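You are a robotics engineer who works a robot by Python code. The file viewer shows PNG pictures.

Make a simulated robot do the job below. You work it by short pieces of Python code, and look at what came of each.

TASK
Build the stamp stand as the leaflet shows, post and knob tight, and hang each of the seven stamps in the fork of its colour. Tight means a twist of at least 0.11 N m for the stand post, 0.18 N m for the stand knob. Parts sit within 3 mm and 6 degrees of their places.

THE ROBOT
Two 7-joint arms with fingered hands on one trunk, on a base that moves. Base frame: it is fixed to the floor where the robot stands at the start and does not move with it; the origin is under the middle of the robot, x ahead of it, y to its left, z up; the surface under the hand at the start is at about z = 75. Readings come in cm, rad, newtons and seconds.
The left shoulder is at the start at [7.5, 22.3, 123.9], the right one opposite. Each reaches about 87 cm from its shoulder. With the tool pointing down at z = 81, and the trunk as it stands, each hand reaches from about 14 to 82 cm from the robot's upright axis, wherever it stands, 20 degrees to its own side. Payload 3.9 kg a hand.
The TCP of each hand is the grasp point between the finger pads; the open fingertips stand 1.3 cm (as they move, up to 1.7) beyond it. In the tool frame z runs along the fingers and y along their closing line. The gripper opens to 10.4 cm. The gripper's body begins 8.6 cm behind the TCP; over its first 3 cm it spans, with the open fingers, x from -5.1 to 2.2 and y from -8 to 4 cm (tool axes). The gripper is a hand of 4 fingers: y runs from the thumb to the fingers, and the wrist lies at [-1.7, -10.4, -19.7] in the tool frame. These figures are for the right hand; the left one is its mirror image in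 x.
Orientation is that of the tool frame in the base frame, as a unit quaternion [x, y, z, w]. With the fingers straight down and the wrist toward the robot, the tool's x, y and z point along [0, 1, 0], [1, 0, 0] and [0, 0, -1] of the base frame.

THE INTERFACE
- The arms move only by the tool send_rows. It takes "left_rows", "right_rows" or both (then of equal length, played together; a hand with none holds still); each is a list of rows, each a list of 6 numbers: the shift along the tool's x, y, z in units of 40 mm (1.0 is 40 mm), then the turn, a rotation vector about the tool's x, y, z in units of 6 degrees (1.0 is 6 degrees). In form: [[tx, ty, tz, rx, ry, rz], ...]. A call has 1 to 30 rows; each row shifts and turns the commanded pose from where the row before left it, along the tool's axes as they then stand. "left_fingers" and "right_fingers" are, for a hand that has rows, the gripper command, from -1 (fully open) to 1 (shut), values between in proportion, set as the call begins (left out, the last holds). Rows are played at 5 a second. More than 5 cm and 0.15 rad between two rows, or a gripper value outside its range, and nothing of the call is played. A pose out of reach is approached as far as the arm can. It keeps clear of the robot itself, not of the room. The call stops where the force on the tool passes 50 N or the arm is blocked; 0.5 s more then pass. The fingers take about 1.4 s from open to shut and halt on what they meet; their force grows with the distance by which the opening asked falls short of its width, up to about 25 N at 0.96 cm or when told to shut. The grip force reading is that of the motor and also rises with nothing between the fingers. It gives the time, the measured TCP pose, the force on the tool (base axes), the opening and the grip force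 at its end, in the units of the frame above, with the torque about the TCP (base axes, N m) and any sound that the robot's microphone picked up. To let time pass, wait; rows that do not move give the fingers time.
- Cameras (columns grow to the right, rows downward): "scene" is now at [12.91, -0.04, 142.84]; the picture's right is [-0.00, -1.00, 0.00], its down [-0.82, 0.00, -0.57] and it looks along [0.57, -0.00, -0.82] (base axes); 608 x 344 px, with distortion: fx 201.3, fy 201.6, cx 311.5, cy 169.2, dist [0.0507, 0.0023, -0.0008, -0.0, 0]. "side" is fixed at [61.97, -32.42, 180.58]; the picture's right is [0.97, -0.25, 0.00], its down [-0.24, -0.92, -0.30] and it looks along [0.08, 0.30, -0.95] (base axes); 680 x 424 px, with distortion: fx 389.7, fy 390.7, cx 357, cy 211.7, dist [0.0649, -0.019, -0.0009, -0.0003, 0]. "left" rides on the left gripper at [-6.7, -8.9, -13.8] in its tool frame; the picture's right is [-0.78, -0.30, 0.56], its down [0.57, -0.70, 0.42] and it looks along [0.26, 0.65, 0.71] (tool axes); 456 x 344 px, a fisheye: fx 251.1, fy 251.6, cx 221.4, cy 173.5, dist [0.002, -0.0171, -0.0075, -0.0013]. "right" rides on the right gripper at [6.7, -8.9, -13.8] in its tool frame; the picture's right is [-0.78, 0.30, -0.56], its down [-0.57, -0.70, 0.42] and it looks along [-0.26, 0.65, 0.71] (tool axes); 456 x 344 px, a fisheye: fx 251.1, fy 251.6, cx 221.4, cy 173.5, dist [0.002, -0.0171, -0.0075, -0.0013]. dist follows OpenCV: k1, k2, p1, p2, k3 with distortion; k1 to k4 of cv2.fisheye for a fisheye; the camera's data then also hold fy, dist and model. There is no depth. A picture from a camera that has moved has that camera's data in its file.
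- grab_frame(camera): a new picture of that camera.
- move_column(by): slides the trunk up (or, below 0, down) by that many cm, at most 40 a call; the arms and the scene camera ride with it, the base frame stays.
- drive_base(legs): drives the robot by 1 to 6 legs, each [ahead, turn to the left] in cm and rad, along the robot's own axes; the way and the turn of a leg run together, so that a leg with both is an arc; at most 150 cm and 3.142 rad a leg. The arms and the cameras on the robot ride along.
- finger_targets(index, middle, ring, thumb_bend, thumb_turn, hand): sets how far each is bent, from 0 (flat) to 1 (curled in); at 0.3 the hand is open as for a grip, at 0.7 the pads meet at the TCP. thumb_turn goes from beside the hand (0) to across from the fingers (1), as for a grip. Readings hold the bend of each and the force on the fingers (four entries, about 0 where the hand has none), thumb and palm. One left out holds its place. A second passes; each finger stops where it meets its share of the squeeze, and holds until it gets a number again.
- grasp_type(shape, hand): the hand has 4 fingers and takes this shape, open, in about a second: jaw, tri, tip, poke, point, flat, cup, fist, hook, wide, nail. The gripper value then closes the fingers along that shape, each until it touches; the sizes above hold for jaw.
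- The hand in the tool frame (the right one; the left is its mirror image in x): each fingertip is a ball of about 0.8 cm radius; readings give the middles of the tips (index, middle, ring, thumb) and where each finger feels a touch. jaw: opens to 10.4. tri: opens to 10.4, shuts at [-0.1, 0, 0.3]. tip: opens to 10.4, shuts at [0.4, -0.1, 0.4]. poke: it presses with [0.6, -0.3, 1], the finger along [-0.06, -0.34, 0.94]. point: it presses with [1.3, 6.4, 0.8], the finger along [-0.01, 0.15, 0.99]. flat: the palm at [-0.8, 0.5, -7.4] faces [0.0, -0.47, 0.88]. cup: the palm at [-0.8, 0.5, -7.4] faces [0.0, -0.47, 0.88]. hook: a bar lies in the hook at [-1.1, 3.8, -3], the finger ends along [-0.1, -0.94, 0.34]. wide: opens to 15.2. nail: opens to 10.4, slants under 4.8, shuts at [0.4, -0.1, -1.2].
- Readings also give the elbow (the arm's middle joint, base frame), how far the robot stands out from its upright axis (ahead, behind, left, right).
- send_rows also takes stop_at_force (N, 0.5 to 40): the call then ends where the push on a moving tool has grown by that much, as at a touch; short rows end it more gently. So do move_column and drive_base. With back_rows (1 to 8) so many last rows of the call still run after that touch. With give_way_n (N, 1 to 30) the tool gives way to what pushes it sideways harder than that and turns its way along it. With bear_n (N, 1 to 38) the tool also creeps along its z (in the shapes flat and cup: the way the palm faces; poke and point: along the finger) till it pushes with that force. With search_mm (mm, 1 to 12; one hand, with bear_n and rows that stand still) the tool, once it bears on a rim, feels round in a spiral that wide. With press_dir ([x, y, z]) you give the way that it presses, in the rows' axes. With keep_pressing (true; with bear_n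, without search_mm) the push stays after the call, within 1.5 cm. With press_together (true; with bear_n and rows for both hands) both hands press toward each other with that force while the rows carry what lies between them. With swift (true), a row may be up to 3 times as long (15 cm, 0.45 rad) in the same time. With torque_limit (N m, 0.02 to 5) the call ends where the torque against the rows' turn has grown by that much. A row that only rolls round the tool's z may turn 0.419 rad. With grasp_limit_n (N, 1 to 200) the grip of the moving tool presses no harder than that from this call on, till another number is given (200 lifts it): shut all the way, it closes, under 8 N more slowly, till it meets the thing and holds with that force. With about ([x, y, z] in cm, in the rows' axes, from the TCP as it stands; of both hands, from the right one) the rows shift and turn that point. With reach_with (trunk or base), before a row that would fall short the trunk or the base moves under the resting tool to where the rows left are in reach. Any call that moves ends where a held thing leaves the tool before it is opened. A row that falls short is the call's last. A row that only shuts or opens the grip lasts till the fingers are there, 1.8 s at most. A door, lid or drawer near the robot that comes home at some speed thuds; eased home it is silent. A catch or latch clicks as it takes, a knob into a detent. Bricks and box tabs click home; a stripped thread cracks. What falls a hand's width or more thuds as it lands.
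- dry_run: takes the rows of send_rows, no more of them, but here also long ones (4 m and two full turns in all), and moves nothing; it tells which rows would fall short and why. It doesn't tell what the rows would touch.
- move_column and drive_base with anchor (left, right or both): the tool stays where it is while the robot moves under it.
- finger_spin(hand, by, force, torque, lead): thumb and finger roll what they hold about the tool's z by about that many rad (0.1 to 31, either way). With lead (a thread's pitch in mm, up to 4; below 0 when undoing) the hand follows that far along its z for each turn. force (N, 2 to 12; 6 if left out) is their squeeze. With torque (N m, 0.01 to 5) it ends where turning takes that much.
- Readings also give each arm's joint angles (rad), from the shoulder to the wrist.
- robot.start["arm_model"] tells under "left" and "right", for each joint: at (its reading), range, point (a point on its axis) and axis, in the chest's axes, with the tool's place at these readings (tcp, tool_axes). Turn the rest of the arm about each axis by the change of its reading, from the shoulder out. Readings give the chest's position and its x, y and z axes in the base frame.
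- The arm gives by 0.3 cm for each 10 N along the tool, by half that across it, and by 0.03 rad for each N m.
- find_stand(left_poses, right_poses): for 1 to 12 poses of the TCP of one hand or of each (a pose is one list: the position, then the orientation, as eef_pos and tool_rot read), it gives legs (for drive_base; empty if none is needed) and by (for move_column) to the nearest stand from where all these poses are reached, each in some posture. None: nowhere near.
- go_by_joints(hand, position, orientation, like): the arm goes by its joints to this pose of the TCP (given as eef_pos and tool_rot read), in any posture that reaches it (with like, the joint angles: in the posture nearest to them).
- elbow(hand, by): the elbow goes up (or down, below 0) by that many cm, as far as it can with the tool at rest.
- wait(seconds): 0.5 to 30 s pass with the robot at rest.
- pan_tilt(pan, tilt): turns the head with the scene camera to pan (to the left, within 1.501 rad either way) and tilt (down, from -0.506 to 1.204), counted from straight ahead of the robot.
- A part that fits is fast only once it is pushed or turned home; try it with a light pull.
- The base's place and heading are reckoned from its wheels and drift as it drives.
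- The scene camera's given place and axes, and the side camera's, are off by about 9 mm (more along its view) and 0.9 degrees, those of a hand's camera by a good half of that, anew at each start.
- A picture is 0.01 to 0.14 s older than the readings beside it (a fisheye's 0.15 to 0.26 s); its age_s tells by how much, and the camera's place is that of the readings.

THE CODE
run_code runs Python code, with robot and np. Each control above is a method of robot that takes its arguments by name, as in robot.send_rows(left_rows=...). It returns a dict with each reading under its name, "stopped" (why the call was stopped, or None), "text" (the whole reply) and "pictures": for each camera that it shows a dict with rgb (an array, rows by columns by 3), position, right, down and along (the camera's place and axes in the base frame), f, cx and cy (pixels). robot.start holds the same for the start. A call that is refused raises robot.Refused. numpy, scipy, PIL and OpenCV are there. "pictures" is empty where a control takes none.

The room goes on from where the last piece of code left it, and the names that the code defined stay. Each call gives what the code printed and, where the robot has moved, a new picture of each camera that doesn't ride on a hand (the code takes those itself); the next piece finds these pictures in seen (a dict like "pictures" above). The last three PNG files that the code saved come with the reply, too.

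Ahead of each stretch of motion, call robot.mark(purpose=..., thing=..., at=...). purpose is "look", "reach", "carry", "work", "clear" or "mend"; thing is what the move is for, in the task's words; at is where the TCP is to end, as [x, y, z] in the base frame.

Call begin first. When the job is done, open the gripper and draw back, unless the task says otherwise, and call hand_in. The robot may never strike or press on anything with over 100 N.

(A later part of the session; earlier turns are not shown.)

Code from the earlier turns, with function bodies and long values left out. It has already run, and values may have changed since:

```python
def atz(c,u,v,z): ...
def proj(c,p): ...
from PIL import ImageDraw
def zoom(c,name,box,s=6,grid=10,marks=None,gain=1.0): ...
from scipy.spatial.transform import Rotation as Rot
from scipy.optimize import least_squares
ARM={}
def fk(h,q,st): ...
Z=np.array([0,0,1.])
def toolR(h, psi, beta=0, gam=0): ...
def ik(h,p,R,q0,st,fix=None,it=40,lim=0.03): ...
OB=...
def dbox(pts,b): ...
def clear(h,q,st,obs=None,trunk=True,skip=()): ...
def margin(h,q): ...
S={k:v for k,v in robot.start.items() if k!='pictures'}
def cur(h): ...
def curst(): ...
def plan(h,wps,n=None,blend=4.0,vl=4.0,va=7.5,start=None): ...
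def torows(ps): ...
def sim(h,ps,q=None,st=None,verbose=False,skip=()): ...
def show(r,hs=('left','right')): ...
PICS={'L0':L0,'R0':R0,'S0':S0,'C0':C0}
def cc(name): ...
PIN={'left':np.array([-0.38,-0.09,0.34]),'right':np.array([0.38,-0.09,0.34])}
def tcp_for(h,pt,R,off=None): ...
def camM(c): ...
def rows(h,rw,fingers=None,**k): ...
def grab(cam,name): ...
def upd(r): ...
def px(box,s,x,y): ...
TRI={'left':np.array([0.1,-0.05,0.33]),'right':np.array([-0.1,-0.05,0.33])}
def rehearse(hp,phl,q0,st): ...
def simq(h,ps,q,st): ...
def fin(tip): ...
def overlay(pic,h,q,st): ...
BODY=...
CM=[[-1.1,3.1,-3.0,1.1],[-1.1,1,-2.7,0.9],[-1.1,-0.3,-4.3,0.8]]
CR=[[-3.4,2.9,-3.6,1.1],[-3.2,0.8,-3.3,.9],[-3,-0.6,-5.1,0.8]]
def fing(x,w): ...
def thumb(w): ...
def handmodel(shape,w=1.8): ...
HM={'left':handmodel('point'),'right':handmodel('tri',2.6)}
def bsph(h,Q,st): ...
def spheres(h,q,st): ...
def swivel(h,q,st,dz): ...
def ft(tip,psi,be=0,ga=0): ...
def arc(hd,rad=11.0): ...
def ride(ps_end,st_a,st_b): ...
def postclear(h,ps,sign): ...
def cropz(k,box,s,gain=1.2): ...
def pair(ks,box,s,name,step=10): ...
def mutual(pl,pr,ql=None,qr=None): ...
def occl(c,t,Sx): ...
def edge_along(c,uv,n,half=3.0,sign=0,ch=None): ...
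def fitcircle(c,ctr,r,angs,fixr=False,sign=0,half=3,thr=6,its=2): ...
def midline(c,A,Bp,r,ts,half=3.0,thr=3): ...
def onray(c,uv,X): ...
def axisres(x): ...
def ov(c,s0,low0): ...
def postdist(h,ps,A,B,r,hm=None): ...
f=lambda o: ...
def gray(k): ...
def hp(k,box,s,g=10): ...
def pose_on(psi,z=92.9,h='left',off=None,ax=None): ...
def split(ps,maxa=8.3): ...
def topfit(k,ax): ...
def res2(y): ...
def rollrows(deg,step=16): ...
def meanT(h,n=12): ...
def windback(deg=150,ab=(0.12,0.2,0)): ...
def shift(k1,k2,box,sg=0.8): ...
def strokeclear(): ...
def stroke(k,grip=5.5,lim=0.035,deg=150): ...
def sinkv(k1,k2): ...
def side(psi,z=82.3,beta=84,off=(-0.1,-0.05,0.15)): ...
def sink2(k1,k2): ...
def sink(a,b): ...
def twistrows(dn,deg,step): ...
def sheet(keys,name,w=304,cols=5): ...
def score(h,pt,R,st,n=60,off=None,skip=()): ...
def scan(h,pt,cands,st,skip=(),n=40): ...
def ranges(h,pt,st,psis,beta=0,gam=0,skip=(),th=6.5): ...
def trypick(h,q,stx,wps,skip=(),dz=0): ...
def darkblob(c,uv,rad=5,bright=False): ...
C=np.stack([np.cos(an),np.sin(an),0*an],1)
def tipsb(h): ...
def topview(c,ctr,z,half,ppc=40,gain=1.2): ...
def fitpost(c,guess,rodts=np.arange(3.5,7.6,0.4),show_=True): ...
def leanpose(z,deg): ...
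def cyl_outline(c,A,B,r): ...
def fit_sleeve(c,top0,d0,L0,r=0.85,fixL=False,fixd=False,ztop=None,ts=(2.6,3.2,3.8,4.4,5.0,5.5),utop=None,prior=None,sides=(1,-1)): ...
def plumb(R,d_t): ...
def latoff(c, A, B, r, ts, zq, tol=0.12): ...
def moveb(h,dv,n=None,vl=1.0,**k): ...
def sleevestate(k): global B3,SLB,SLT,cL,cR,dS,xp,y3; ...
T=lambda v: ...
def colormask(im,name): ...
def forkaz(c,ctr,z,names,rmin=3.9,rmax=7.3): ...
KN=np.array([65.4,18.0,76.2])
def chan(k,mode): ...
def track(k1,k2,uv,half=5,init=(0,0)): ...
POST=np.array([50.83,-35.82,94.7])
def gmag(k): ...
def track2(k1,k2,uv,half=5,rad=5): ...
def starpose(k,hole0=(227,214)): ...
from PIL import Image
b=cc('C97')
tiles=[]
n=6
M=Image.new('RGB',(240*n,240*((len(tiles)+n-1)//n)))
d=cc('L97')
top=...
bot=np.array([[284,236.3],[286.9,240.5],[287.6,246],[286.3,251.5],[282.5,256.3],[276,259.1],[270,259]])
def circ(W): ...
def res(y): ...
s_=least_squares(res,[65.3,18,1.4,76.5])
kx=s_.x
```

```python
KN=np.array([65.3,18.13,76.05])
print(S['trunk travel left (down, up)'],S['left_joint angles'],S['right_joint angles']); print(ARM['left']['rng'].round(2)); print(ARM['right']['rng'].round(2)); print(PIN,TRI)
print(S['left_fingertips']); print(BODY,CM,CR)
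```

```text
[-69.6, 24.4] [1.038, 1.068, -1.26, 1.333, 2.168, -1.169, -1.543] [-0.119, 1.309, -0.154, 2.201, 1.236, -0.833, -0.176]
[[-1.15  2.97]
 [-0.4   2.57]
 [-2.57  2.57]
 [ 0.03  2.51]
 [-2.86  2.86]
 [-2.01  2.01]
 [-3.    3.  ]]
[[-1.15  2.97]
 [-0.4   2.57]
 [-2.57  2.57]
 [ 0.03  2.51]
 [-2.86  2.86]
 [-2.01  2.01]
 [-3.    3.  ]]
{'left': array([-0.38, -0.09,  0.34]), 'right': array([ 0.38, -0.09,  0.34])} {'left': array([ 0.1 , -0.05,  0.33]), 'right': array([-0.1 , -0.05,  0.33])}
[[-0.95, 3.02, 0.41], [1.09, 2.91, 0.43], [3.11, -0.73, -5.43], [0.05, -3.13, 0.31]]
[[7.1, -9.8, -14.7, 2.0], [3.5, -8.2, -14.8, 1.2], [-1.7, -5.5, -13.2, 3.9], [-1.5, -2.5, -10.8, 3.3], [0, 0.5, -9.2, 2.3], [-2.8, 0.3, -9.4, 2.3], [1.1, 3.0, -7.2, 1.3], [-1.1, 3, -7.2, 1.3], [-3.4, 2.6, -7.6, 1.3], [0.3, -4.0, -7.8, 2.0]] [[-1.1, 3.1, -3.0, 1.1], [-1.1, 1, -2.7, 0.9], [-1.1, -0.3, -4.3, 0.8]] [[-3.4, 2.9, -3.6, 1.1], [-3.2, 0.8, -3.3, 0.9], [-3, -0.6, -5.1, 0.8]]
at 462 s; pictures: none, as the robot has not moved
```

```python
def Rz(a): return Rot.from_euler('z',a,degrees=True).as_matrix()
OB['blue']=(np.array([73.2,21.3,77.7]),np.array([1.9,1.1,2.7]),Rz(11)); OB['orange']=(np.array([78,31.2,77.7]),np.array([1.9,1.1,2.7]),Rz(80)); OB['green']=(np.array([45.5,34.5,77.7]),np.array([1.9,1.1,2.7]),Rz(0))
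HM['left']=handmodel('tri',4.0)
st=curst(); q0=np.array(S['left_joint angles'])
KOFF=np.array([0.05,0.08,0.35])
d=cc('L97')
b=OB['drawer']; cs=np.array([b[0]+b[2]@(b[1]*np.array([sx,sy,sz])) for sx in(-1,1) for sy in(-1,1) for sz in(-1,1)])
zoom(d,'a.png',(90,170,330,344),s=5,grid=20,gain=1.4,marks=proj(d,np.vstack([cs[2]+t*(cs[3]-cs[2]) for t in np.linspace(0,1,8)]+[cs[3]+t*(cs[7]-cs[3]) for t in np.linspace(0,1,16)]+[cs[3]+t*(cs[1]-cs[3]) for t in np.linspace(0,1,16)]+[cs[2]+t*(cs[6]-cs[2]) for t in np.linspace(0,1,16)])))
for gam in (0,8):
  for beta in (0,-10,-20):
    line=[]
    for psi in (-60,-75,-90,-105,-115,-125,-135,-150):
        R=toolR('left',psi,beta,gam); p=tcp_for('left',KN,R,KOFF)
        q=q0.copy()
        for pp,RR in plan('left',[(p,R)])[1:]: q,e=ik('left',pp,RR,q,st)
        c=clear('left',q,st,skip=('knob','table')); line.append('%d:%.1f%s/%s e%.0f m%.2f'%(psi,c[0],c[1][:3],c[2][-2:],e,margin('left',q)[0]))
    print(gam,beta,' | '.join(line))
```

```text
0 0 -60:-0.7dra/13 e0 m0.95 | -75:-0.5dra/15 e0 m0.77 | -90:-0.8dra/15 e0 m0.72 | -105:-0.2dra/15 e0 m0.72 | -115:-0.3dra/10 e0 m0.74 | -125:-0.5dra/10 e0 m0.62 | -135:-0.4dra/10 e0 m0.41 | -150:1.1dra/11 e1 m0.18
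0 -10 -60:-1.1lea/re e0 m0.87 | -75:-0.6dra/15 e0 m0.96 | -90:-0.6dra/16 e0 m0.79 | -105:0.3dra/10 e0 m0.73 | -115:0.1dra/10 e0 m0.73 | -125:0.1dra/10 e0 m0.74 | -135:0.3dra/10 e0 m0.66 | -150:1.0blu/17 e0 m0.47
0 -20 -60:-1.7lea/re e0 m0.84 | -75:-1.2lea/re e0 m0.84 | -90:-0.4dra/16 e0 m0.89 | -105:0.6dra/10 e0 m0.74 | -115:0.6dra/10 e0 m0.71 | -125:0.7dra/10 e0 m0.70 | -135:1.1dra/10 e0 m0.65 | -150:1.3blu/17 e0 m0.40
8 0 -60:-0.3dra/14 e0 m0.68 | -75:-0.1dra/16 e0 m0.59 | -90:-0.3dra/16 e0 m0.58 | -105:0.0dra/15 e0 m0.62 | -115:0.2dra/10 e0 m0.39 | -125:0.2dra/10 e1 m0.35 | -135:0.8lea/re e3 m0.28 | -150:1.6dra/18 e3 m0.03
8 -10 -60:-0.6lea/re e0 m0.73 | -75:-0.1dra/16 e0 m0.68 | -90:-0.3dra/16 e0 m0.60 | -105:0.4dra/16 e0 m0.60 | -115:0.6dra/10 e0 m0.63 | -125:0.5dra/10 e0 m0.58 | -135:0.5lea/re e1 m0.34 | -150:2.9dra/11 e3 m0.03
8 -20 -60:-1.0lea/re e0 m0.84 | -75:-0.2dra/16 e0 m0.81 | -90:-0.1dra/16 e0 m0.62 | -105:0.9dra/16 e0 m0.58 | -115:1.1dra/10 e0 m0.59 | -125:1.1dra/10 e0 m0.62 | -135:1.2bbo/d0 e0 m0.47 | -150:0.6lea/re e3 m0.25
at 462 s; pictures: a.png
```

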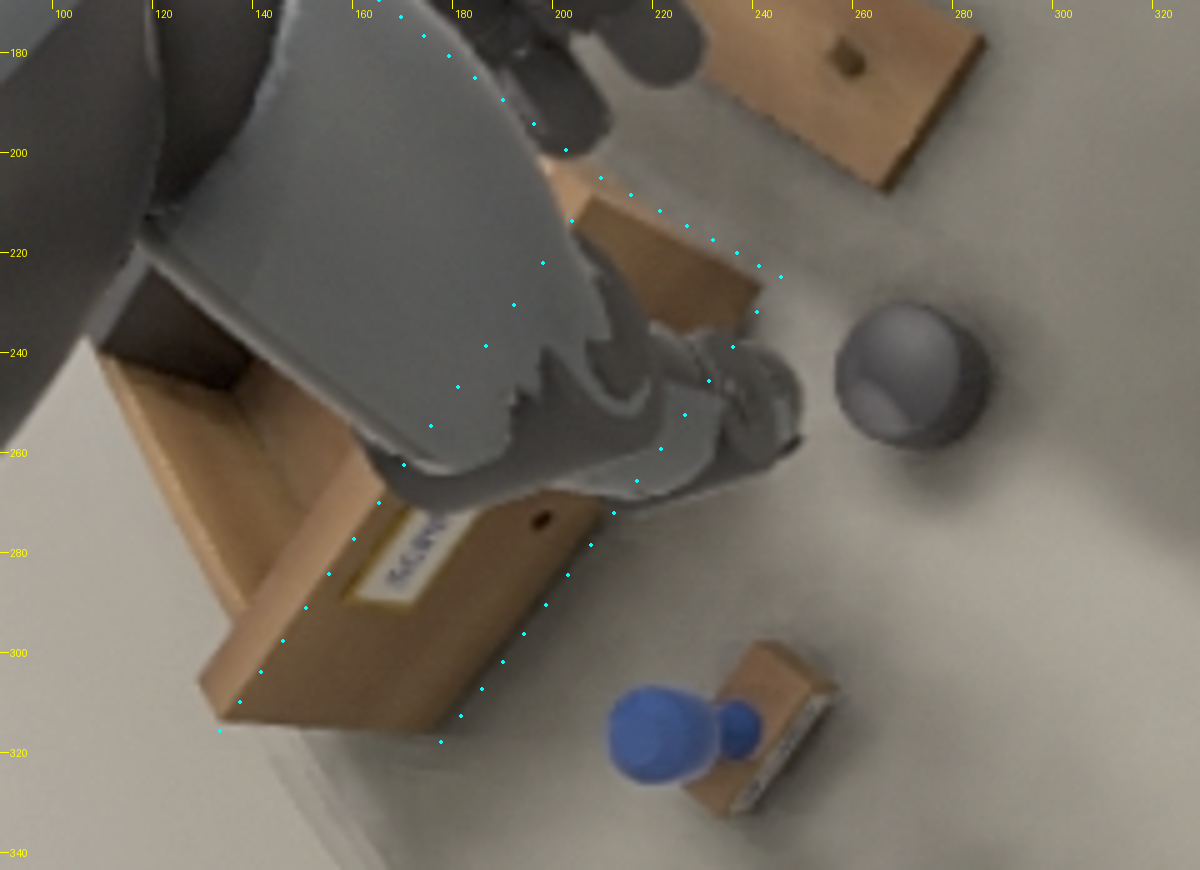

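```python
d=cc('L97')
A=atz(d,241.5,226.8,75); B=atz(d,177,316,75); print(A.round(2),B.round(2))
for z in (81.8,82.1,82.4): print(z,atz(d,134,314,z).round(2),atz(d,129.5,306,z).round(2), atz(d,208.5,209,z).round(2))
print('blue',atz(d,220.5,317,80.0).round(2), 'red',atz(d,373.5,254.5,80.2).round(2))
P0=np.array([50.83,-35.82,94.8])
HM['right']=handmodel('tri',4.0)
psis=list(range(-180,181,15))
print(psis)
for h in('left','right'):
    for beta,gam in((0,0),(-10,0),(10,0),(0,-10)):
        print(h,beta,gam,'%s|'%ranges(h,P0,st,psis,beta,gam,skip=('post','star4','knob')))
```

```text
[66.58 13.05 75.  ] [81.31 15.41 75.  ]
81.8 [81.74 15.16 81.8 ] [81.94 13.85 81.8 ] [66.54 13.08 81.8 ]
82.1 [81.42 15.39 82.1 ] [81.62 14.1  82.1 ] [66.46 13.34 82.1 ]
82.4 [81.1  15.62 82.4 ] [81.29 14.35 82.4 ] [66.38 13.6  82.4 ]
blue [73.01 21.54 80.  ] red [59.67 27.48 80.2 ]
[-180, -165, -150, -135, -120, -105, -90, -75, -60, -45, -30, -15, 0, 15, 30, 45, 60, 75, 90, 105, 120, 135, 150, 165, 180]
left 0 0     +#######+            |
left -10 0    ########+             |
left 10 0      +#######+.          |
left 0 -10      +######++           |
right 0 0 #.+  +################## |
right -10 0 #.. + .++############.###|
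right 10 0 .# +.+++#################|
right 0 -10 +++ .+##################.|
at 462 s; pictures: none, as the robot has not moved
```

```python
OB['drawer']=(np.array([66.5,13.15,78.55])+Rz(9.0)@np.array([7.5,-9.0,0]),np.array([7.55,9.0,3.6]),Rz(9.0))
OB['blue']=(np.array([73.05,21.5,77.7]),np.array([1.9,1.1,2.7]),Rz(11))
q=np.array(S['right_joint angles'])
for seq in (range(30,181,15),range(30,-121,-15)):
    q=np.array(S['right_joint angles'])
    for psi in seq:
        for a in (psi-7.5*np.sign(seq.step),psi):
            R=toolR('right',a); p=tcp_for('right',P0,R); q,e=ik('right',p,R,q,st)
        print(psi,q.round(2),round(e,2),clear('right',q,st,skip=('post','star4','knob')),margin('right',q),fk('right',q,st)[2][3].round(0))
print(robot.dry_run(right_rows=rollrows(-140,20))['text'][:700])
print(robot.dry_run(right_rows=rollrows(140,20))['text'][:700])
```

```text
30 [-0.07  1.33 -0.15  2.2   1.26 -0.9  -0.02] 0.0 (15.7, 'leaflet', 'hand13') (0.32, 4) [  9. -51. 117.]
45 [ 0.03  1.33 -0.17  2.1   1.53 -0.97 -0.41] 0.0 (14.8, 'leaflet', 'hand13') (0.41, 4) [ 10. -52. 117.]
60 [ 0.14  1.29 -0.21  2.    1.71 -1.12 -0.73] 0.0 (14.1, 'leaflet', 'hand13') (0.51, 4) [ 13. -51. 116.]
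75 [ 0.26  1.23 -0.26  1.89  1.8  -1.3  -1.  ] 0.0 (13.7, 'leaflet', 'hand14') (0.62, 4) [ 15. -51. 115.]
90 [ 0.38  1.18 -0.33  1.79  1.85 -1.48 -1.22] 0.0 (13.7, 'leaflet', 'hand14') (0.53, 6) [ 18. -50. 115.]
105 [ 0.49  1.12 -0.4   1.71  1.86 -1.65 -1.43] 0.0 (13.5, 'leaflet', 'hand16') (0.36, 6) [ 20. -49. 114.]
120 [ 0.58  1.07 -0.46  1.64  1.85 -1.8  -1.62] 0.0 (13.6, 'leaflet', 'hand16') (0.21, 6) [ 23. -48. 114.]
135 [ 0.66  1.02 -0.53  1.6   1.82 -1.93 -1.81] 0.0 (13.7, 'leaflet', 'hand10') (0.07, 6) [ 25. -47. 114.]
150 [ 0.78  1.05 -0.7   1.59  1.84 -1.98 -2.02] 0.02 (13.8, 'leaflet', 'hand10') (0.03, 6) [ 26. -47. 116.]
165 [ 0.92  1.09 -0.92  1.61  1.86 -1.98 -2.24] 0.02 (14.2, 'leaflet', 'hand10') (0.03, 6) [ 28. -47. 119.]
180 [ 1.03  1.11 -1.09  1.66  1.83 -1.98 -2.45] 0.02 (15.0, 'leaflet', 'hand10') (0.03, 6) [ 29. -47. 121.]
30 [-0.07  1.34 -0.15  2.2   1.27 -0.88 -0.02] 0.0 (15.7, 'leaflet', 'hand13') (0.32, 4) [  9. -52. 117.]
15 [-0.12  1.31 -0.17  2.26  0.96 -0.91  0.38] 0.0 (16.9, 'leaflet', 'hand13') (0.25, 4) [  8. -51. 116.]
0 [-0.12  1.24 -0.21  2.31  0.7  -1.05  0.72] 0.0 (17.2, 'cradle', 'hand10') (0.21, 4) [  8. -51. 114.]
-15 [-0.07  1.16 -0.28  2.33  0.5  -1.23  1.  ] 0.0 (15.8, 'leaflet', 'hand0') (0.19, 4) [  9. -50. 112.]
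-30 [ 0.    1.08 -0.36  2.32  0.37 -1.45  1.24] 0.0 (13.2, 'leaflet', 'hand0') (0.19, 4) [ 10. -49. 110.]
-45 [ 0.09  0.99 -0.44  2.29  0.28 -1.67  1.45] 0.0 (11.1, 'leaflet', 'hand0') (0.22, 4) [ 13. -47. 108.]
-60 [ 0.18  0.89 -0.5   2.23  0.22 -1.88  1.63] 0.0 (10.0, 'leaflet', 'hand0') (0.13, 6) [ 15. -45. 106.]
-75 [ 0.35  0.99 -0.65  2.2   0.42 -1.98  2.01] 1.18 (10.1, 'leaflet', 'hand0') (0.03, 6) [ 19. -47. 109.]
-90 [ 0.73  1.21 -1.02  2.19  0.85 -1.98  2.51] 0.09 (11.5, 'leaflet', 'hand0') (0.03, 6) [ 23. -49. 118.]
-105 [ 0.95  1.22 -1.21  2.12  1.12 -1.98  2.81] 0.02 (11.6, 'leaflet', 'wrist') (0.03, 6) [ 26. -49. 121.]
-120 [ 1.05  1.19 -1.26  2.02  1.32 -1.98  2.97] 1.55 (11.3, 'leaflet', 'fore') (0.03, 7) [ 28. -48. 122.]
every row is in reach
right fingertips at the last pose, as now bent (base frame): [[48.7, -37.0, 92.7], [50.7, -34.9, 98.9], [50.9, -33.0, 99.5], [52.2, -36.2, 93.1]]
every row is in reach
right fingertips at the last pose, as now bent (base frame): [[51.2, -38.4, 93.0], [49.3, -35.4, 98.8], [47.5, -34.8, 99.4], [51.0, -34.7, 92.9]]
at 462 s; pictures: scene, side
```

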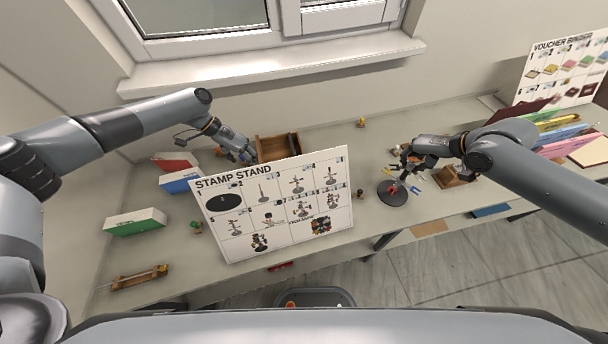

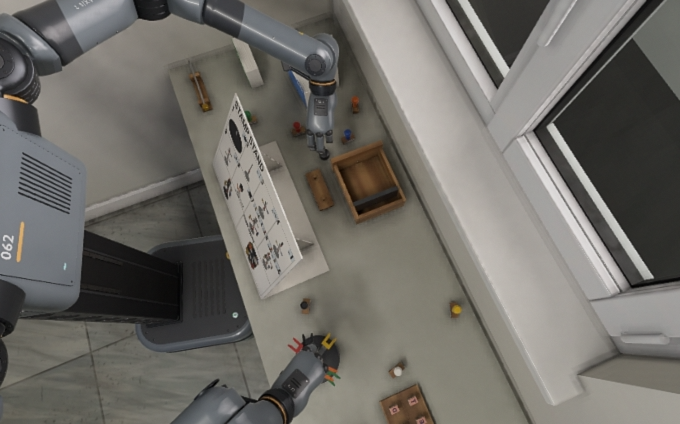

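```python
HM['left']=handmodel('tri',4.0)
for beta in (0,-5,-10,-15):
    line=[]
    for psi in (-110,-125,-135,-140,-145,-150,-155):
        R=toolR('left',psi,beta,0); p=tcp_for('left',KN,R,KOFF)
        q=q0.copy(); w=(99,)
        for pp,RR in plan('left',[(p+Z*7,R),(p,R)],vl=1.5)[1:]:
            q,e=ik('left',pp,RR,q,st); w=min(w,clear('left',q,st,skip=('knob','table')))
        line.append('%d:%.1f%s/%s e%.0f m%.2f'%(psi,w[0],w[1][:3],w[2][-2:],e,margin('left',q)[0]))
    print(beta,' | '.join(line))
for psi,beta in((-145,-8),(-140,-10),(-148,-5)):
    R=toolR('left',psi,beta,0); p=tcp_for('left',KN,R,KOFF)
    print(psi,beta,robot.dry_run(left_rows=torows(plan('left',[(p+Z*7,R),(p,R)])))['text'][:300])
    q=sim('left',plan('left',[(p+Z*7,R),(p,R)]),skip=('knob','table'))
    S_,N_=spheres('left',q,st)
    print({k:(round(float((dbox(S_[:,:3],b)-S_[:,3]).min()),1),N_[(dbox(S_[:,:3],b)-S_[:,3]).argmin()]) for k,b in OB.items() if (dbox(S_[:,:3],b)-S_[:,3]).min()<5})
```

```text
0 -110:-0.1dra/10 e0 m0.73 | -125:-0.3dra/10 e0 m0.62 | -135:-0.1dra/10 e0 m0.41 | -140:0.2dra/10 e0 m0.33 | -145:0.0sil/st e1 m0.23 | -150:-0.3sil/st e1 m0.18 | -155:-0.6sil/st e1 m0.22
-5 -110:0.1dra/10 e0 m0.73 | -125:-0.1dra/10 e0 m0.72 | -135:0.3dra/10 e0 m0.59 | -140:0.5dra/10 e0 m0.53 | -145:0.7sil/st e0 m0.45 | -150:0.2sil/st e0 m0.33 | -155:-0.1sil/st e0 m0.26
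-10 -110:0.3dra/10 e0 m0.73 | -125:0.2dra/10 e0 m0.74 | -135:0.6dra/10 e0 m0.66 | -140:0.9dra/10 e0 m0.60 | -145:1.1blu/17 e0 m0.54 | -150:0.8sil/st e0 m0.47 | -155:0.4sil/st e0 m0.32
-15 -110:0.5dra/10 e0 m0.72 | -125:0.6dra/10 e0 m0.72 | -135:1.0dra/10 e0 m0.71 | -140:1.3dra/10 e0 m0.63 | -145:1.3blu/17 e0 m0.55 | -150:1.0blu/17 e0 m0.46 | -155:0.8blu/17 e0 m0.36
-145 -8 every row is in reach
left fingertips at the last pose, as now bent (base frame): [[62.5, 17.2, 75.9], [63.6, 15.5, 76.2], [67.2, 16.8, 82.2], [68.0, 19.9, 76.2]]
left sim: rows 8 maxerr 0.0 worst (0.8, 'sill', 'wrist') at 4 end q [ 1.02  0.58 -1.24  0.62  2.03 -1.5  -2.4 ] elb [ 43.  27. 113.] minmargin (0.51, 6)
{'leaflet': (3.9, 'fore'), 'drawer': (1.1, 'hand10'), 'sill': (4.3, 'fore'), 'table': (1.6, 'hand14'), 'knob': (1.9, 'hand16'), 'blue': (1.0, 'hand17')}
-140 -10 every row is in reach
left fingertips at the last pose, as now bent (base frame): [[62.5, 16.9, 75.9], [63.8, 15.4, 76.3], [67.2, 17.1, 82.3], [67.8, 20.2, 76.2]]
left sim: rows 8 maxerr 0.01 worst (0.9, 'drawer', 'hand10') at 6 end q [ 0.98  0.68 -1.23  0.77  2.07 -1.41 -2.32] elb [ 42.  30. 114.] minmargin (0.6, 6)
{'leaflet': (4.5, 'fore'), 'drawer': (0.9, 'hand10'), 'sill': (4.9, 'fore'), 'table': (1.6, 'hand14'), 'knob': (1.9, 'hand16'), 'blue': (1.4, 'hand17')}
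-148 -5 every row is in reach
left fingertips at the last pose, as now bent (base frame): [[62.4, 17.3, 76.0], [63.4, 15.7, 76.2], [67.3, 16.5, 82.1], [68.0, 19.8, 76.2]]
left sim: rows 9 maxerr 0.04 worst (0.1, 'sill', 'wrist') at 5 end q [ 1.04  0.41 -1.07  0.36  1.8  -1.62 -2.49] elb [ 43.  22. 113.] minmargin (0.32, 4)
{'leaflet': (2.9, 'fore'), 'drawer': (1.1, 'hand10'), 'wall': (4.8, 'wrist'), 'sill': (3.9, 'fore'), 'table': (1.7, 'hand14'), 'knob': (2.0, 'hand18'), 'blue': (0.8, 'hand17')}
at 462 s; pictures: scene, side
```

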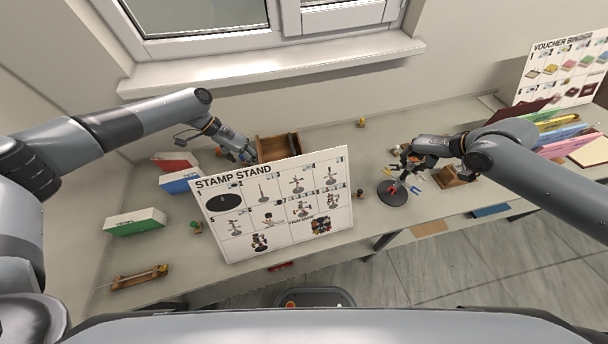

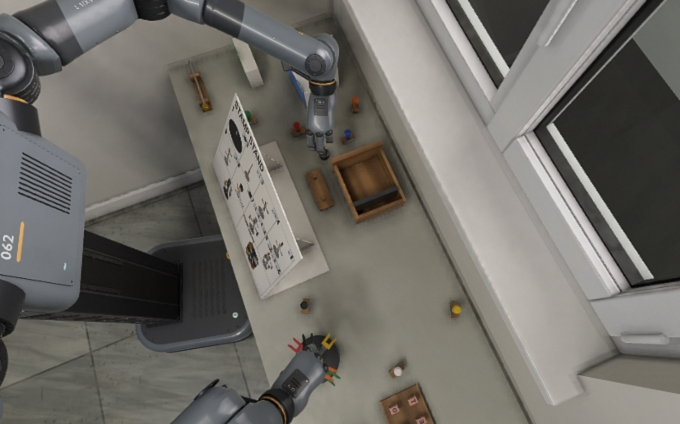

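```python
KN=np.array([65.3,18.13,76.25])
RK=toolR('left',-138,-12,0); pK=tcp_for('left',KN,RK,KOFF)
pr,Rr=cur('right')
wl=[(pK+np.array([-0.3,0.3,3.6]),RK)]
Rw=toolR('right',0,25); 
wr=[(pr+Z*3.5,Rr),(np.array([51,-42,99.]),toolR('right',22,10)),(np.array([52,-53,96.]),Rw)]
pl_=plan('left',wl,vl=1.2,va=3.5); pr_=plan('right',wr,vl=2.6,va=6,blend=2.5)
pr_=[pr_[0]]*3+pr_; n=max(len(pl_),len(pr_))-1
pl_=plan('left',wl,n=n,vl=1.2,va=3.5); pr_=pr_+[pr_[-1]]*(n+1-len(pr_))
q=np.array(S['left_joint angles'])
for pp,RR in pl_[1:]:
    q,e=ik('left',pp,RR,q,st); S_,N_=spheres('left',q,st)
    print(pp.round(1),{k:round(float((dbox(S_[:,:3],b)-S_[:,3]).min()),1) for k,b in OB.items() if (dbox(S_[:,:3],b)-S_[:,3]).min()<4})
sim('right',pr_,skip=('post',)); print(len(pl_),len(pr_))
```

```text
[64.7 18.3 86.1] {'sill': 3.6}
[64.7 18.4 85.6] {'sill': 3.5}
[64.7 18.4 85.1] {'sill': 3.4}
[64.8 18.4 84.7] {'drawer': 3.9, 'sill': 3.2}
[64.8 18.4 84.2] {'drawer': 3.7, 'sill': 3.1}
[64.8 18.4 83.7] {'drawer': 3.5, 'sill': 3.1}
[64.8 18.5 83.3] {'drawer': 3.4, 'sill': 3.0}
[64.8 18.5 82.8] {'drawer': 3.3, 'sill': 3.0}
[64.9 18.5 82.3] {'drawer': 3.2, 'sill': 3.1, 'blue': 4.0}
[64.9 18.5 81.8] {'drawer': 3.1, 'sill': 3.1, 'blue': 3.6}
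[64.9 18.5 81.4] {'drawer': 2.8, 'sill': 3.2, 'blue': 3.1}
[64.9 18.5 80.9] {'drawer': 2.6, 'sill': 3.3, 'blue': 2.8}
[65.  18.6 80.4] {'drawer': 2.3, 'sill': 3.5, 'blue': 2.4}
[65.  18.6 80.2] {'drawer': 2.3, 'sill': 3.5, 'blue': 2.2}
right sim: rows 14 maxerr 0.0 worst (9.4, 'star4', 'hand14') at 0 end q [-0.09  1.26  0.11  1.64  1.75 -1.01 -0.09] elb [  8. -51. 116.] minmargin (0.3, 4)
15 15
at 462 s; pictures: none, as the robot has not moved
```

```python
robot.mark(purpose='reach',thing='stand knob',at=[float(v) for v in pK.round(1)])
r=upd(robot.send_rows(left_rows=torows(pl_),right_rows=torows(pr_),left_fingers=0.22,right_fingers=0.2)); show(r)
d=grab('left','L98'); c=grab('right','R98')
print(S['left_fingertips'],tipsb('left').round(2))
zoom(d,'a.png',(120,90,360,300),s=5,grid=20,gain=1.5,marks=np.vstack([proj(d,np.r_[KN[:2],76.72]+1.47*C),proj(d,np.r_[KN[:2],75]+1.47*C)]))
zoom(c,'b.png',(0,0,456,344),s=2.5,grid=0,gain=1.2)
```

```text
t 464.9 stopped None
left [65.16 18.32 80.21] psi -138.2 z [ 0.136 -0.159 -0.978] F [-0.4, -0.1, 0.0] T [0.0, 0.0, -0.02] w 4.05 gf 0.1 ff [0.1, 0.1, 0.0, 0.1, 0.0, 0.0]
   q [ 0.962  0.848 -1.189  1.026  2.089 -1.37  -2.213] elb [41.04, 34.08, 115.41] (2.1, 'blue', 'hand18') chest z 124.32
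right [ 52.15 -53.03  95.82] psi 0.2 z [-0.001  0.428 -0.904] F [-0.6, 0.2, -0.3] T [0.02, 0.02, -0.01] w 4.19 gf 0.1 ff [0.0, 0.1, 0.0, 0.0, 0.0, 0.0]
   q [-0.086  1.246  0.113  1.635  1.751 -1.018 -0.098] elb [8.31, -51.31, 115.26] (9.6, 'cradle', 'hand16') chest z 124.32
   left joints allow a turn about the tool's z of : [1.396, -2.094]
   right joints allow a turn about the tool's z of : [3.142, -1.396]
[[-0.9, 2.8, 0.33], [1.12, 2.77, 0.41], [3.11, -0.73, -5.43], [0.05, -2.88, 0.3]] [[62.53 17.06 79.71]
 [63.88 15.59 80.06]
 [67.   17.4  86.17]
 [67.38 20.16 79.91]]
at 465 s; pictures: scene, side, a.png, b.png
```

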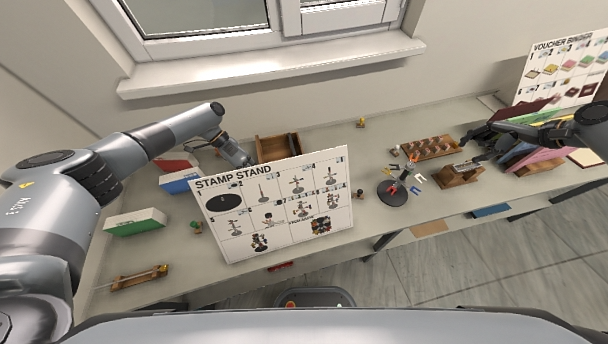

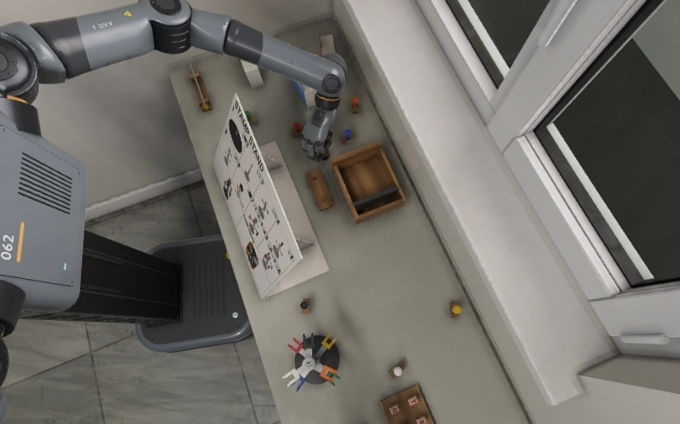

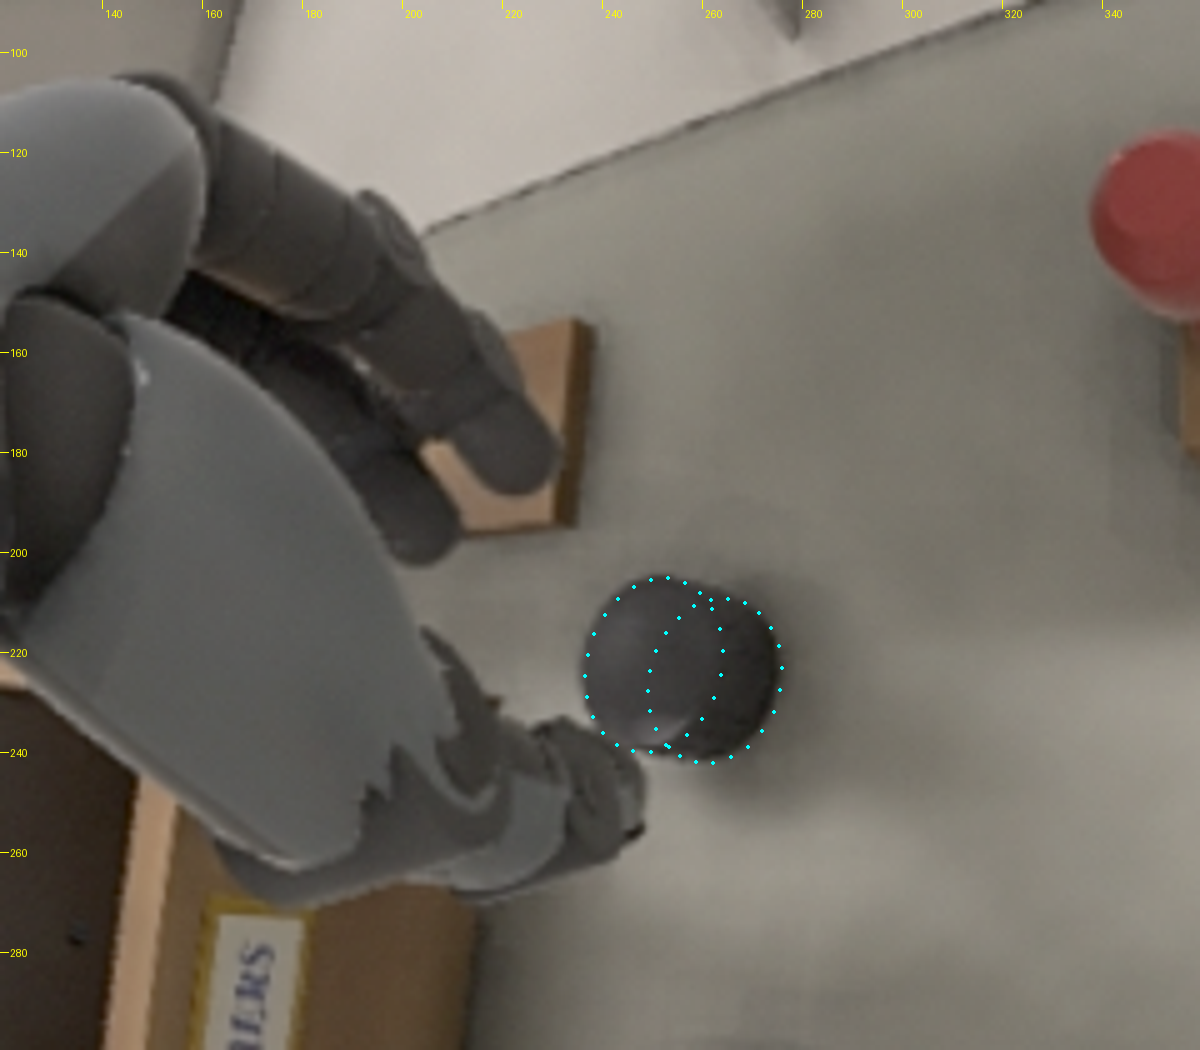

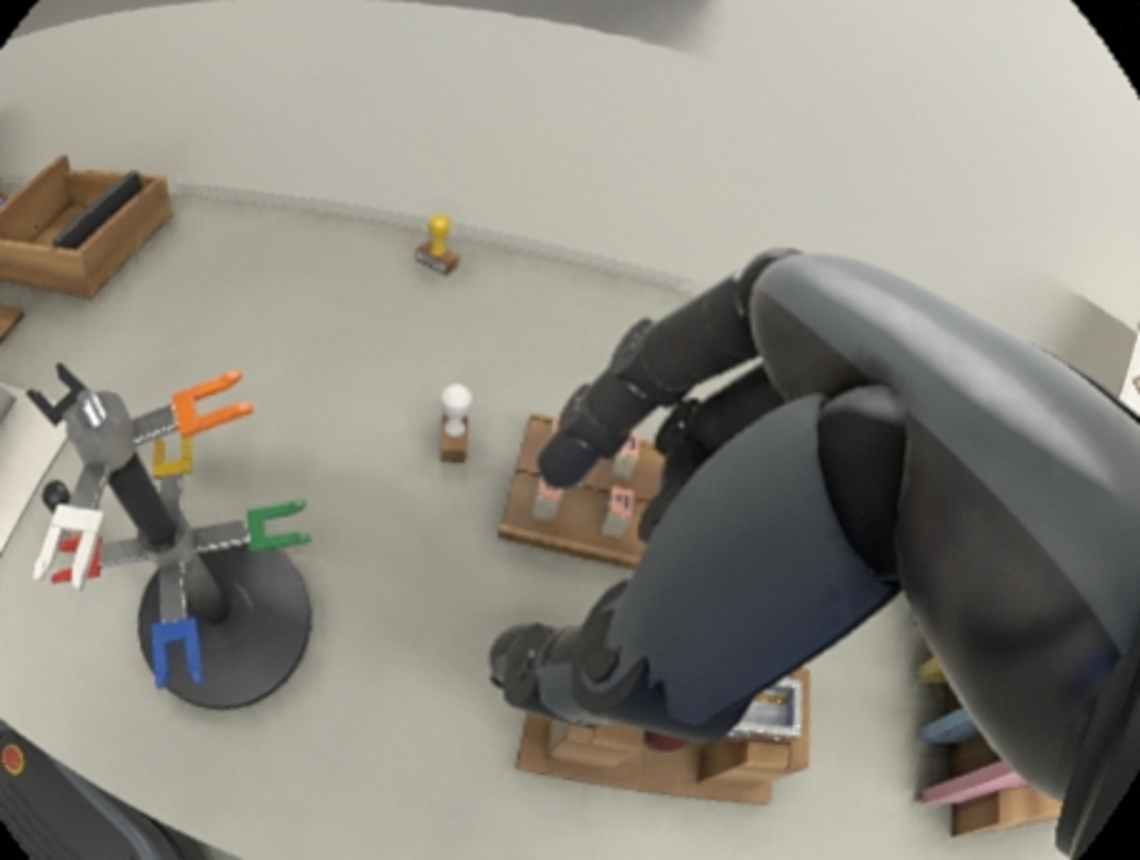

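```python
pm,Rm=PICS['L98']['tool']; print(pm.round(2),cur('left')[0].round(2),pK.round(2))
dv=tcp_for('left',KN,Rm,KOFF)-pm; print(dv.round(2))
R=Rm
rw=[list(R.T@(dv*np.array([0.5,0.5,0.25]))/4)+[0,0,0]]*2+[list(R.T@(dv*np.array([0,0,0.5/3]))/4)+[0,0,0]]*3
r=rows('left',rw,stop_at_force=3)
d=grab('left','L99'); print(tipsb('left').round(2))
zoom(d,'a.png',(120,120,330,290),s=5.5,grid=20,gain=1.5,marks=np.vstack([proj(d,np.r_[KN[:2],76.72]+1.47*C),proj(d,np.r_[KN[:2],75]+1.47*C)]))
```

```text
[65.13 18.29 80.26] [65.16 18.32 80.21] [65.28 18.27 76.58]
[ 0.15 -0.01 -3.67]
t 466.7 stopped None
left [65.14 18.43 76.49] psi -138.2 z [ 0.135 -0.161 -0.978] F [0.0, 1.0, 0.3] T [0.04, 0.03, 0.01] w 4.05 gf 0.1 ff [0.3, 0.1, 0.1, 0.1, 0.0, 0.1]
   q [ 0.951  0.737 -1.211  0.85   2.084 -1.365 -2.306] elb [40.86, 31.7, 113.42] (1.2, 'drawer', 'hand10') chest z 124.2
   left_touch : [[-1.48, 2.96, 1.4], None, None, None]
   left joints allow a turn about the tool's z of : [1.222, -2.094]
   tips [[-0.9, 2.8, 0.33], [1.12, 2.77, 0.41], [3.11, -0.73, -5.43], [0.05, -2.88, 0.3]]
[[62.51 17.17 76.  ]
 [63.86 15.7  76.34]
 [66.98 17.52 82.45]
 [67.36 20.26 76.19]]
at 467 s; pictures: scene, side, a.png
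```

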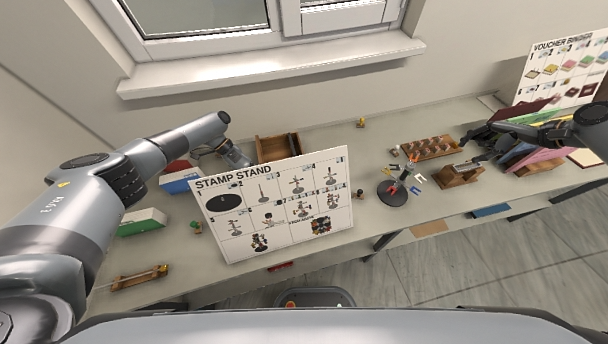

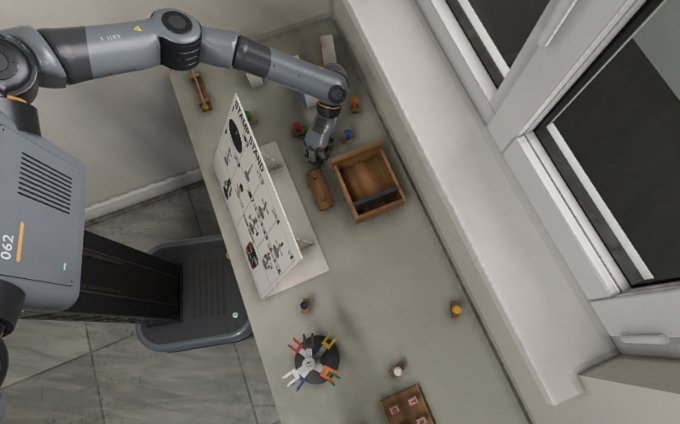

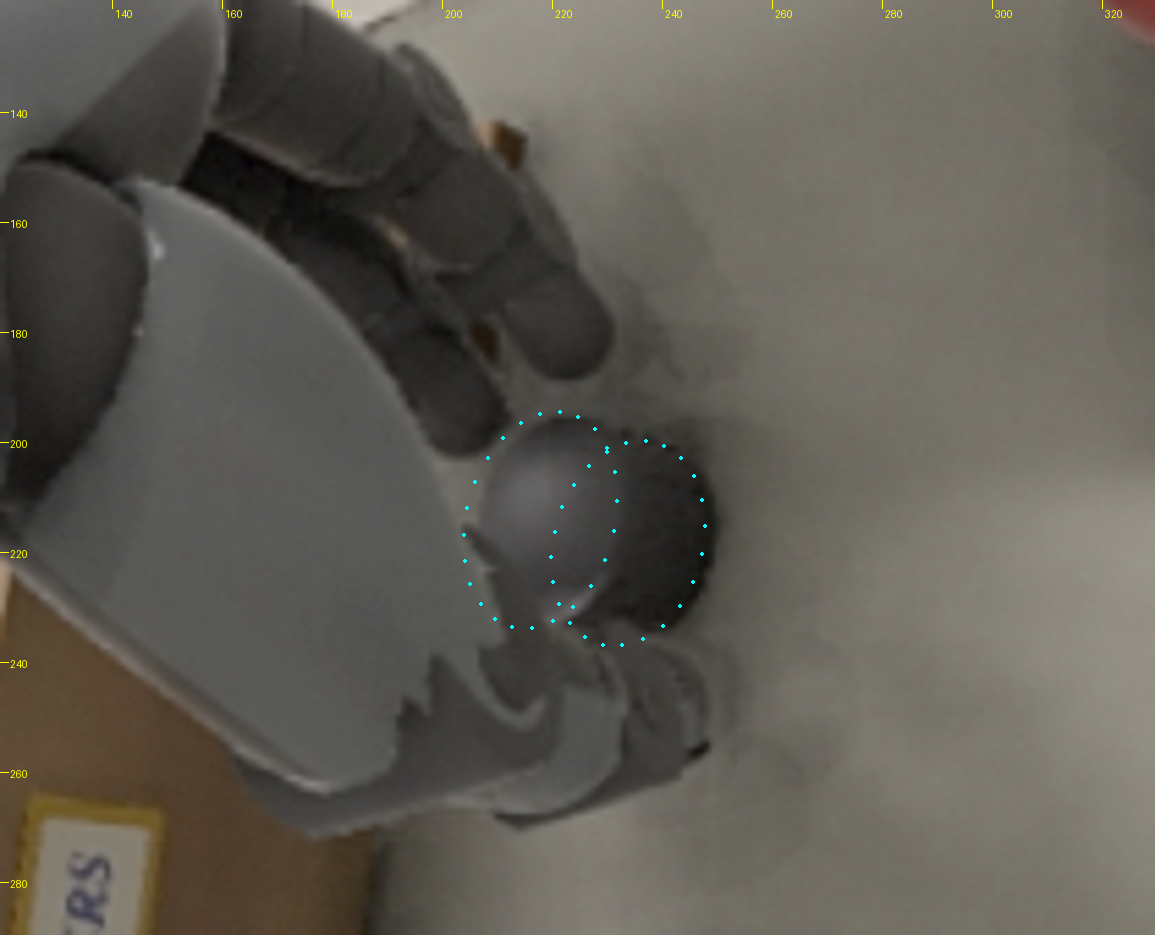

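```python
p,R=cur('left')
r=rows('left',[T(np.array([0.02,-0.02,0.025]))]*2+[[0]*6]*5,fingers=1,grasp_limit_n=8)
d=grab('left','L100'); print(tipsb('left').round(2))
zoom(d,'a.png',(170,150,290,270),s=8,grid=20,gain=1.5,marks=np.vstack([proj(d,np.r_[KN[:2],76.72]+1.47*C),proj(d,np.r_[KN[:2],75]+1.47*C)]))
```

```text
t 469.1 stopped None
left [65.15 18.41 76.6 ] psi -138.2 z [ 0.136 -0.159 -0.978] F [-0.1, -0.7, 0.6] T [0.01, 0.0, -0.01] w 2.21 gf 5.5 ff [2.3, 3.4, 0.0, 0.0, 5.7, 0.0]
   q [ 0.955  0.731 -1.21   0.841  2.082 -1.367 -2.307] elb [41.03, 31.31, 113.53] (1.0, 'drawer', 'hand10') chest z 124.2
   left_mean force : [-0.12, -0.09, 0.04]
   left_touch : [[-0.57, 1.19, 0.46], [1.07, 1.31, 0.18], None, [0.07, -1.41, 0.18]]
   right_mean force : [0.19, -0.05, 0.36]
   left joints allow a turn about the tool's z of : [1.222, -2.094]
   tips [[-0.78, 1.72, 0.33], [1.07, 1.93, 0.4], [3.0, -0.64, -6.26], [-0.06, -2.11, 0.32]]
[[63.4  17.78 76.12]
 [64.46 16.28 76.44]
 [66.73 17.65 83.35]
 [66.73 19.81 76.26]]
at 469 s; pictures: scene, side, a.png
```

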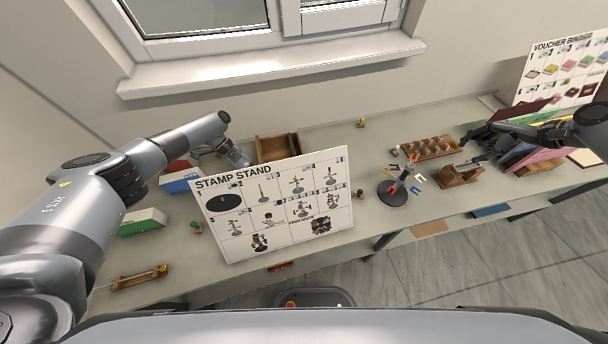

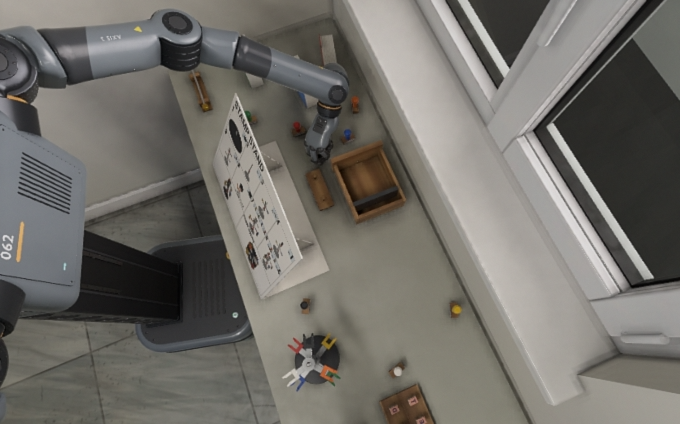

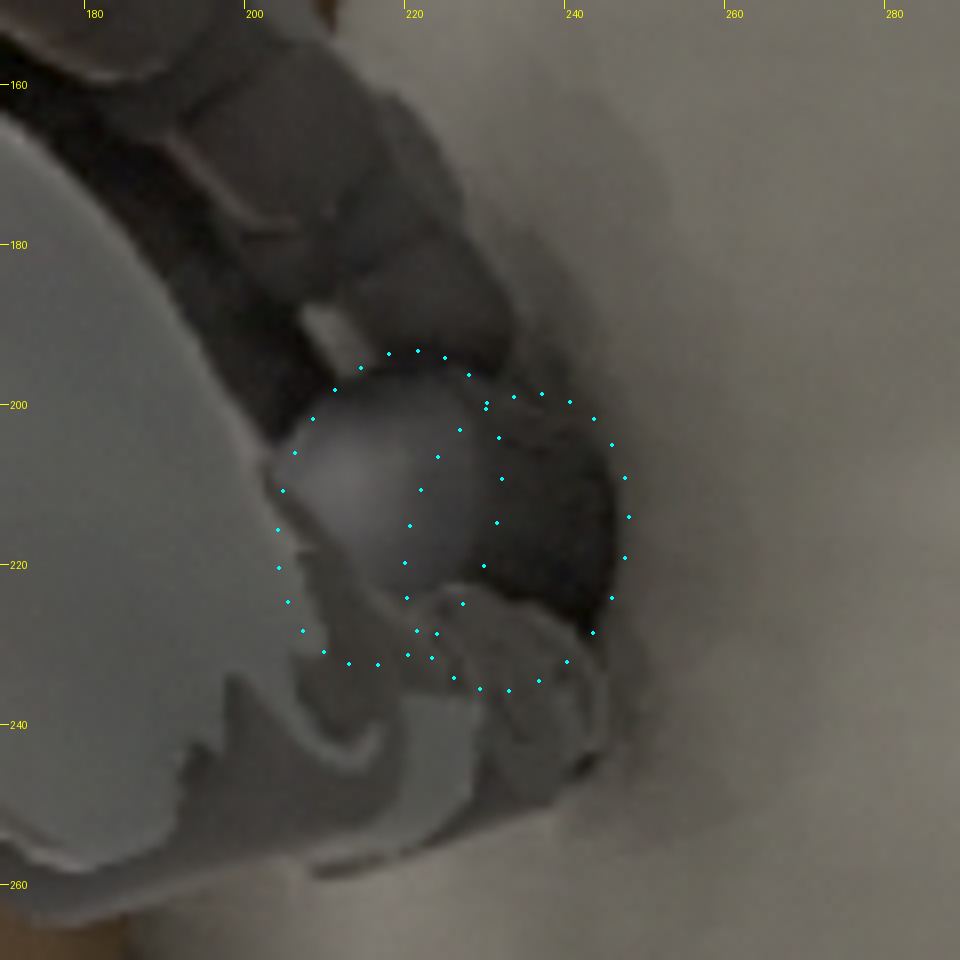

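```python
pm,Rm=PICS['L100']['tool']; ax=Rm.T@(-Z); print('axis down in tool',ax.round(3))
tp=np.array(S['left_fingertips'])[[0,1,3]]
f=lambda y: np.linalg.norm(np.cross(tp-np.array([y[0],y[1],0.33]),ax),axis=1)-y[2]
s_=least_squares(f,[0,0,2.1]); print(s_.x.round(2)); kc=np.array([s_.x[0],s_.x[1],0.33]); w_=pm+Rm@kc; print('centre world',w_.round(2))
KB=kc+ax*(w_[2]-75.0); KAX=ax; print('bottom in tool',KB.round(2))
HM['left']=np.vstack([handmodel('tri',2.3),[[-KB[0]+0.8*ax[0],KB[1]-0.8*ax[1],KB[2]-0.8*ax[2],1.6]]])
OB.pop('knob',None)
OB['star3']=(np.array([50.83,-35.82,92.1]),np.array([4.6,4.6,0.3]),Rz(0))
# post place from the right camera
c=cc('R98'); x,E,m=fitcircle(c,np.r_[50.83,-35.82,75.5],5.67,np.arange(170,380,6),fixr=True); print(x.round(2),len(E),m)
zoom(c,'a.png',(0,130,140,300),s=6,grid=10,gain=1.3,marks=np.vstack([proj(c,np.r_[x[:2],75.5]+5.67*C),proj(c,np.r_[x[:2],94.7]+0.3*C[::3]),proj(c,np.r_[x[:2],93.5]+0.5*C[::3])]))
RKl=lambda psi: Rz(psi+138.2)@Rm
for psi in (-30,-40,-50):
    Rt=RKl(psi); pt=np.r_[POST[:2],96.7]-Rt@KB
    wps=[(pm+np.array([-0.5,0.5,4]),Rm),(np.array([64.5,17,89]),RKl(-112)),(np.array([66,-2,99.]),RKl(-85)),(np.array([58,-27,100.5]),RKl(psi-10)),(pt+Z*1.5,Rt),(pt,Rt)]
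    ps=plan('left',wps,vl=3.2,va=5); q=sim('left',ps,skip=('table',))
    for a in range(psi-10,-140,-10):
        Rt=RKl(a); pt=np.r_[POST[:2],94.4]-Rt@KB; q,e=ik('left',pt,Rt,q,st)
        if a%30==0: print('   ',a,round(e,1),margin('left',q),clear('left',q,st,skip=('post','star3')),fk('left',q,st)[2][3].round(0))
```

```text
axis down in tool [-0.209 -0.005  0.978]
[ 0.37 -0.05  2.1 ]
centre world [65.54 18.04 76.31]
bottom in tool [ 0.1  -0.06  1.61]
[ 50.97 -35.9    5.67] 34 0.020391058697418085
left sim: rows 28 maxerr 0.0 worst (1.1, 'post', 'hand19') at 27 end q [ 1.58 -0.18 -1.5   1.17  0.83 -1.36  1.34] elb [ 40.   2. 122.] minmargin (0.22, 2)
    -60 0.0 (0.39, 2) (9.1, 'star4', 'hand19') [ 42.   6. 122.]
    -90 0.0 (0.5, 2) (9.1, 'star4', 'hand19') [ 44.   9. 123.]
    -120 0.0 (0.45, 2) (9.1, 'star4', 'hand19') [ 43.   8. 122.]
left sim: rows 27 maxerr 0.0 worst (1.1, 'post', 'hand19') at 26 end q [ 1.57 -0.11 -1.51  1.27  0.82 -1.26  1.22] elb [ 41.   4. 122.] minmargin (0.29, 2)
    -60 0.0 (0.39, 2) (9.1, 'star4', 'hand19') [ 42.   6. 122.]
    -90 0.0 (0.5, 2) (9.1, 'star4', 'hand19') [ 44.   9. 123.]
    -120 0.0 (0.45, 2) (9.1, 'star4', 'hand19') [ 43.   8. 122.]
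left sim: rows 27 maxerr 0.0 worst (1.1, 'post', 'hand19') at 26 end q [ 1.56 -0.04 -1.51  1.34  0.82 -1.15  1.09] elb [ 42.   5. 122.] minmargin (0.36, 2)
    -60 0.0 (0.39, 2) (9.1, 'star4', 'hand19') [ 42.   6. 121.]
    -90 0.0 (0.5, 2) (9.1, 'star4', 'hand19') [ 44.   9. 123.]
    -120 0.0 (0.45, 2) (9.1, 'star4', 'hand19') [ 43.   8. 122.]
at 469 s; pictures: a.png
```

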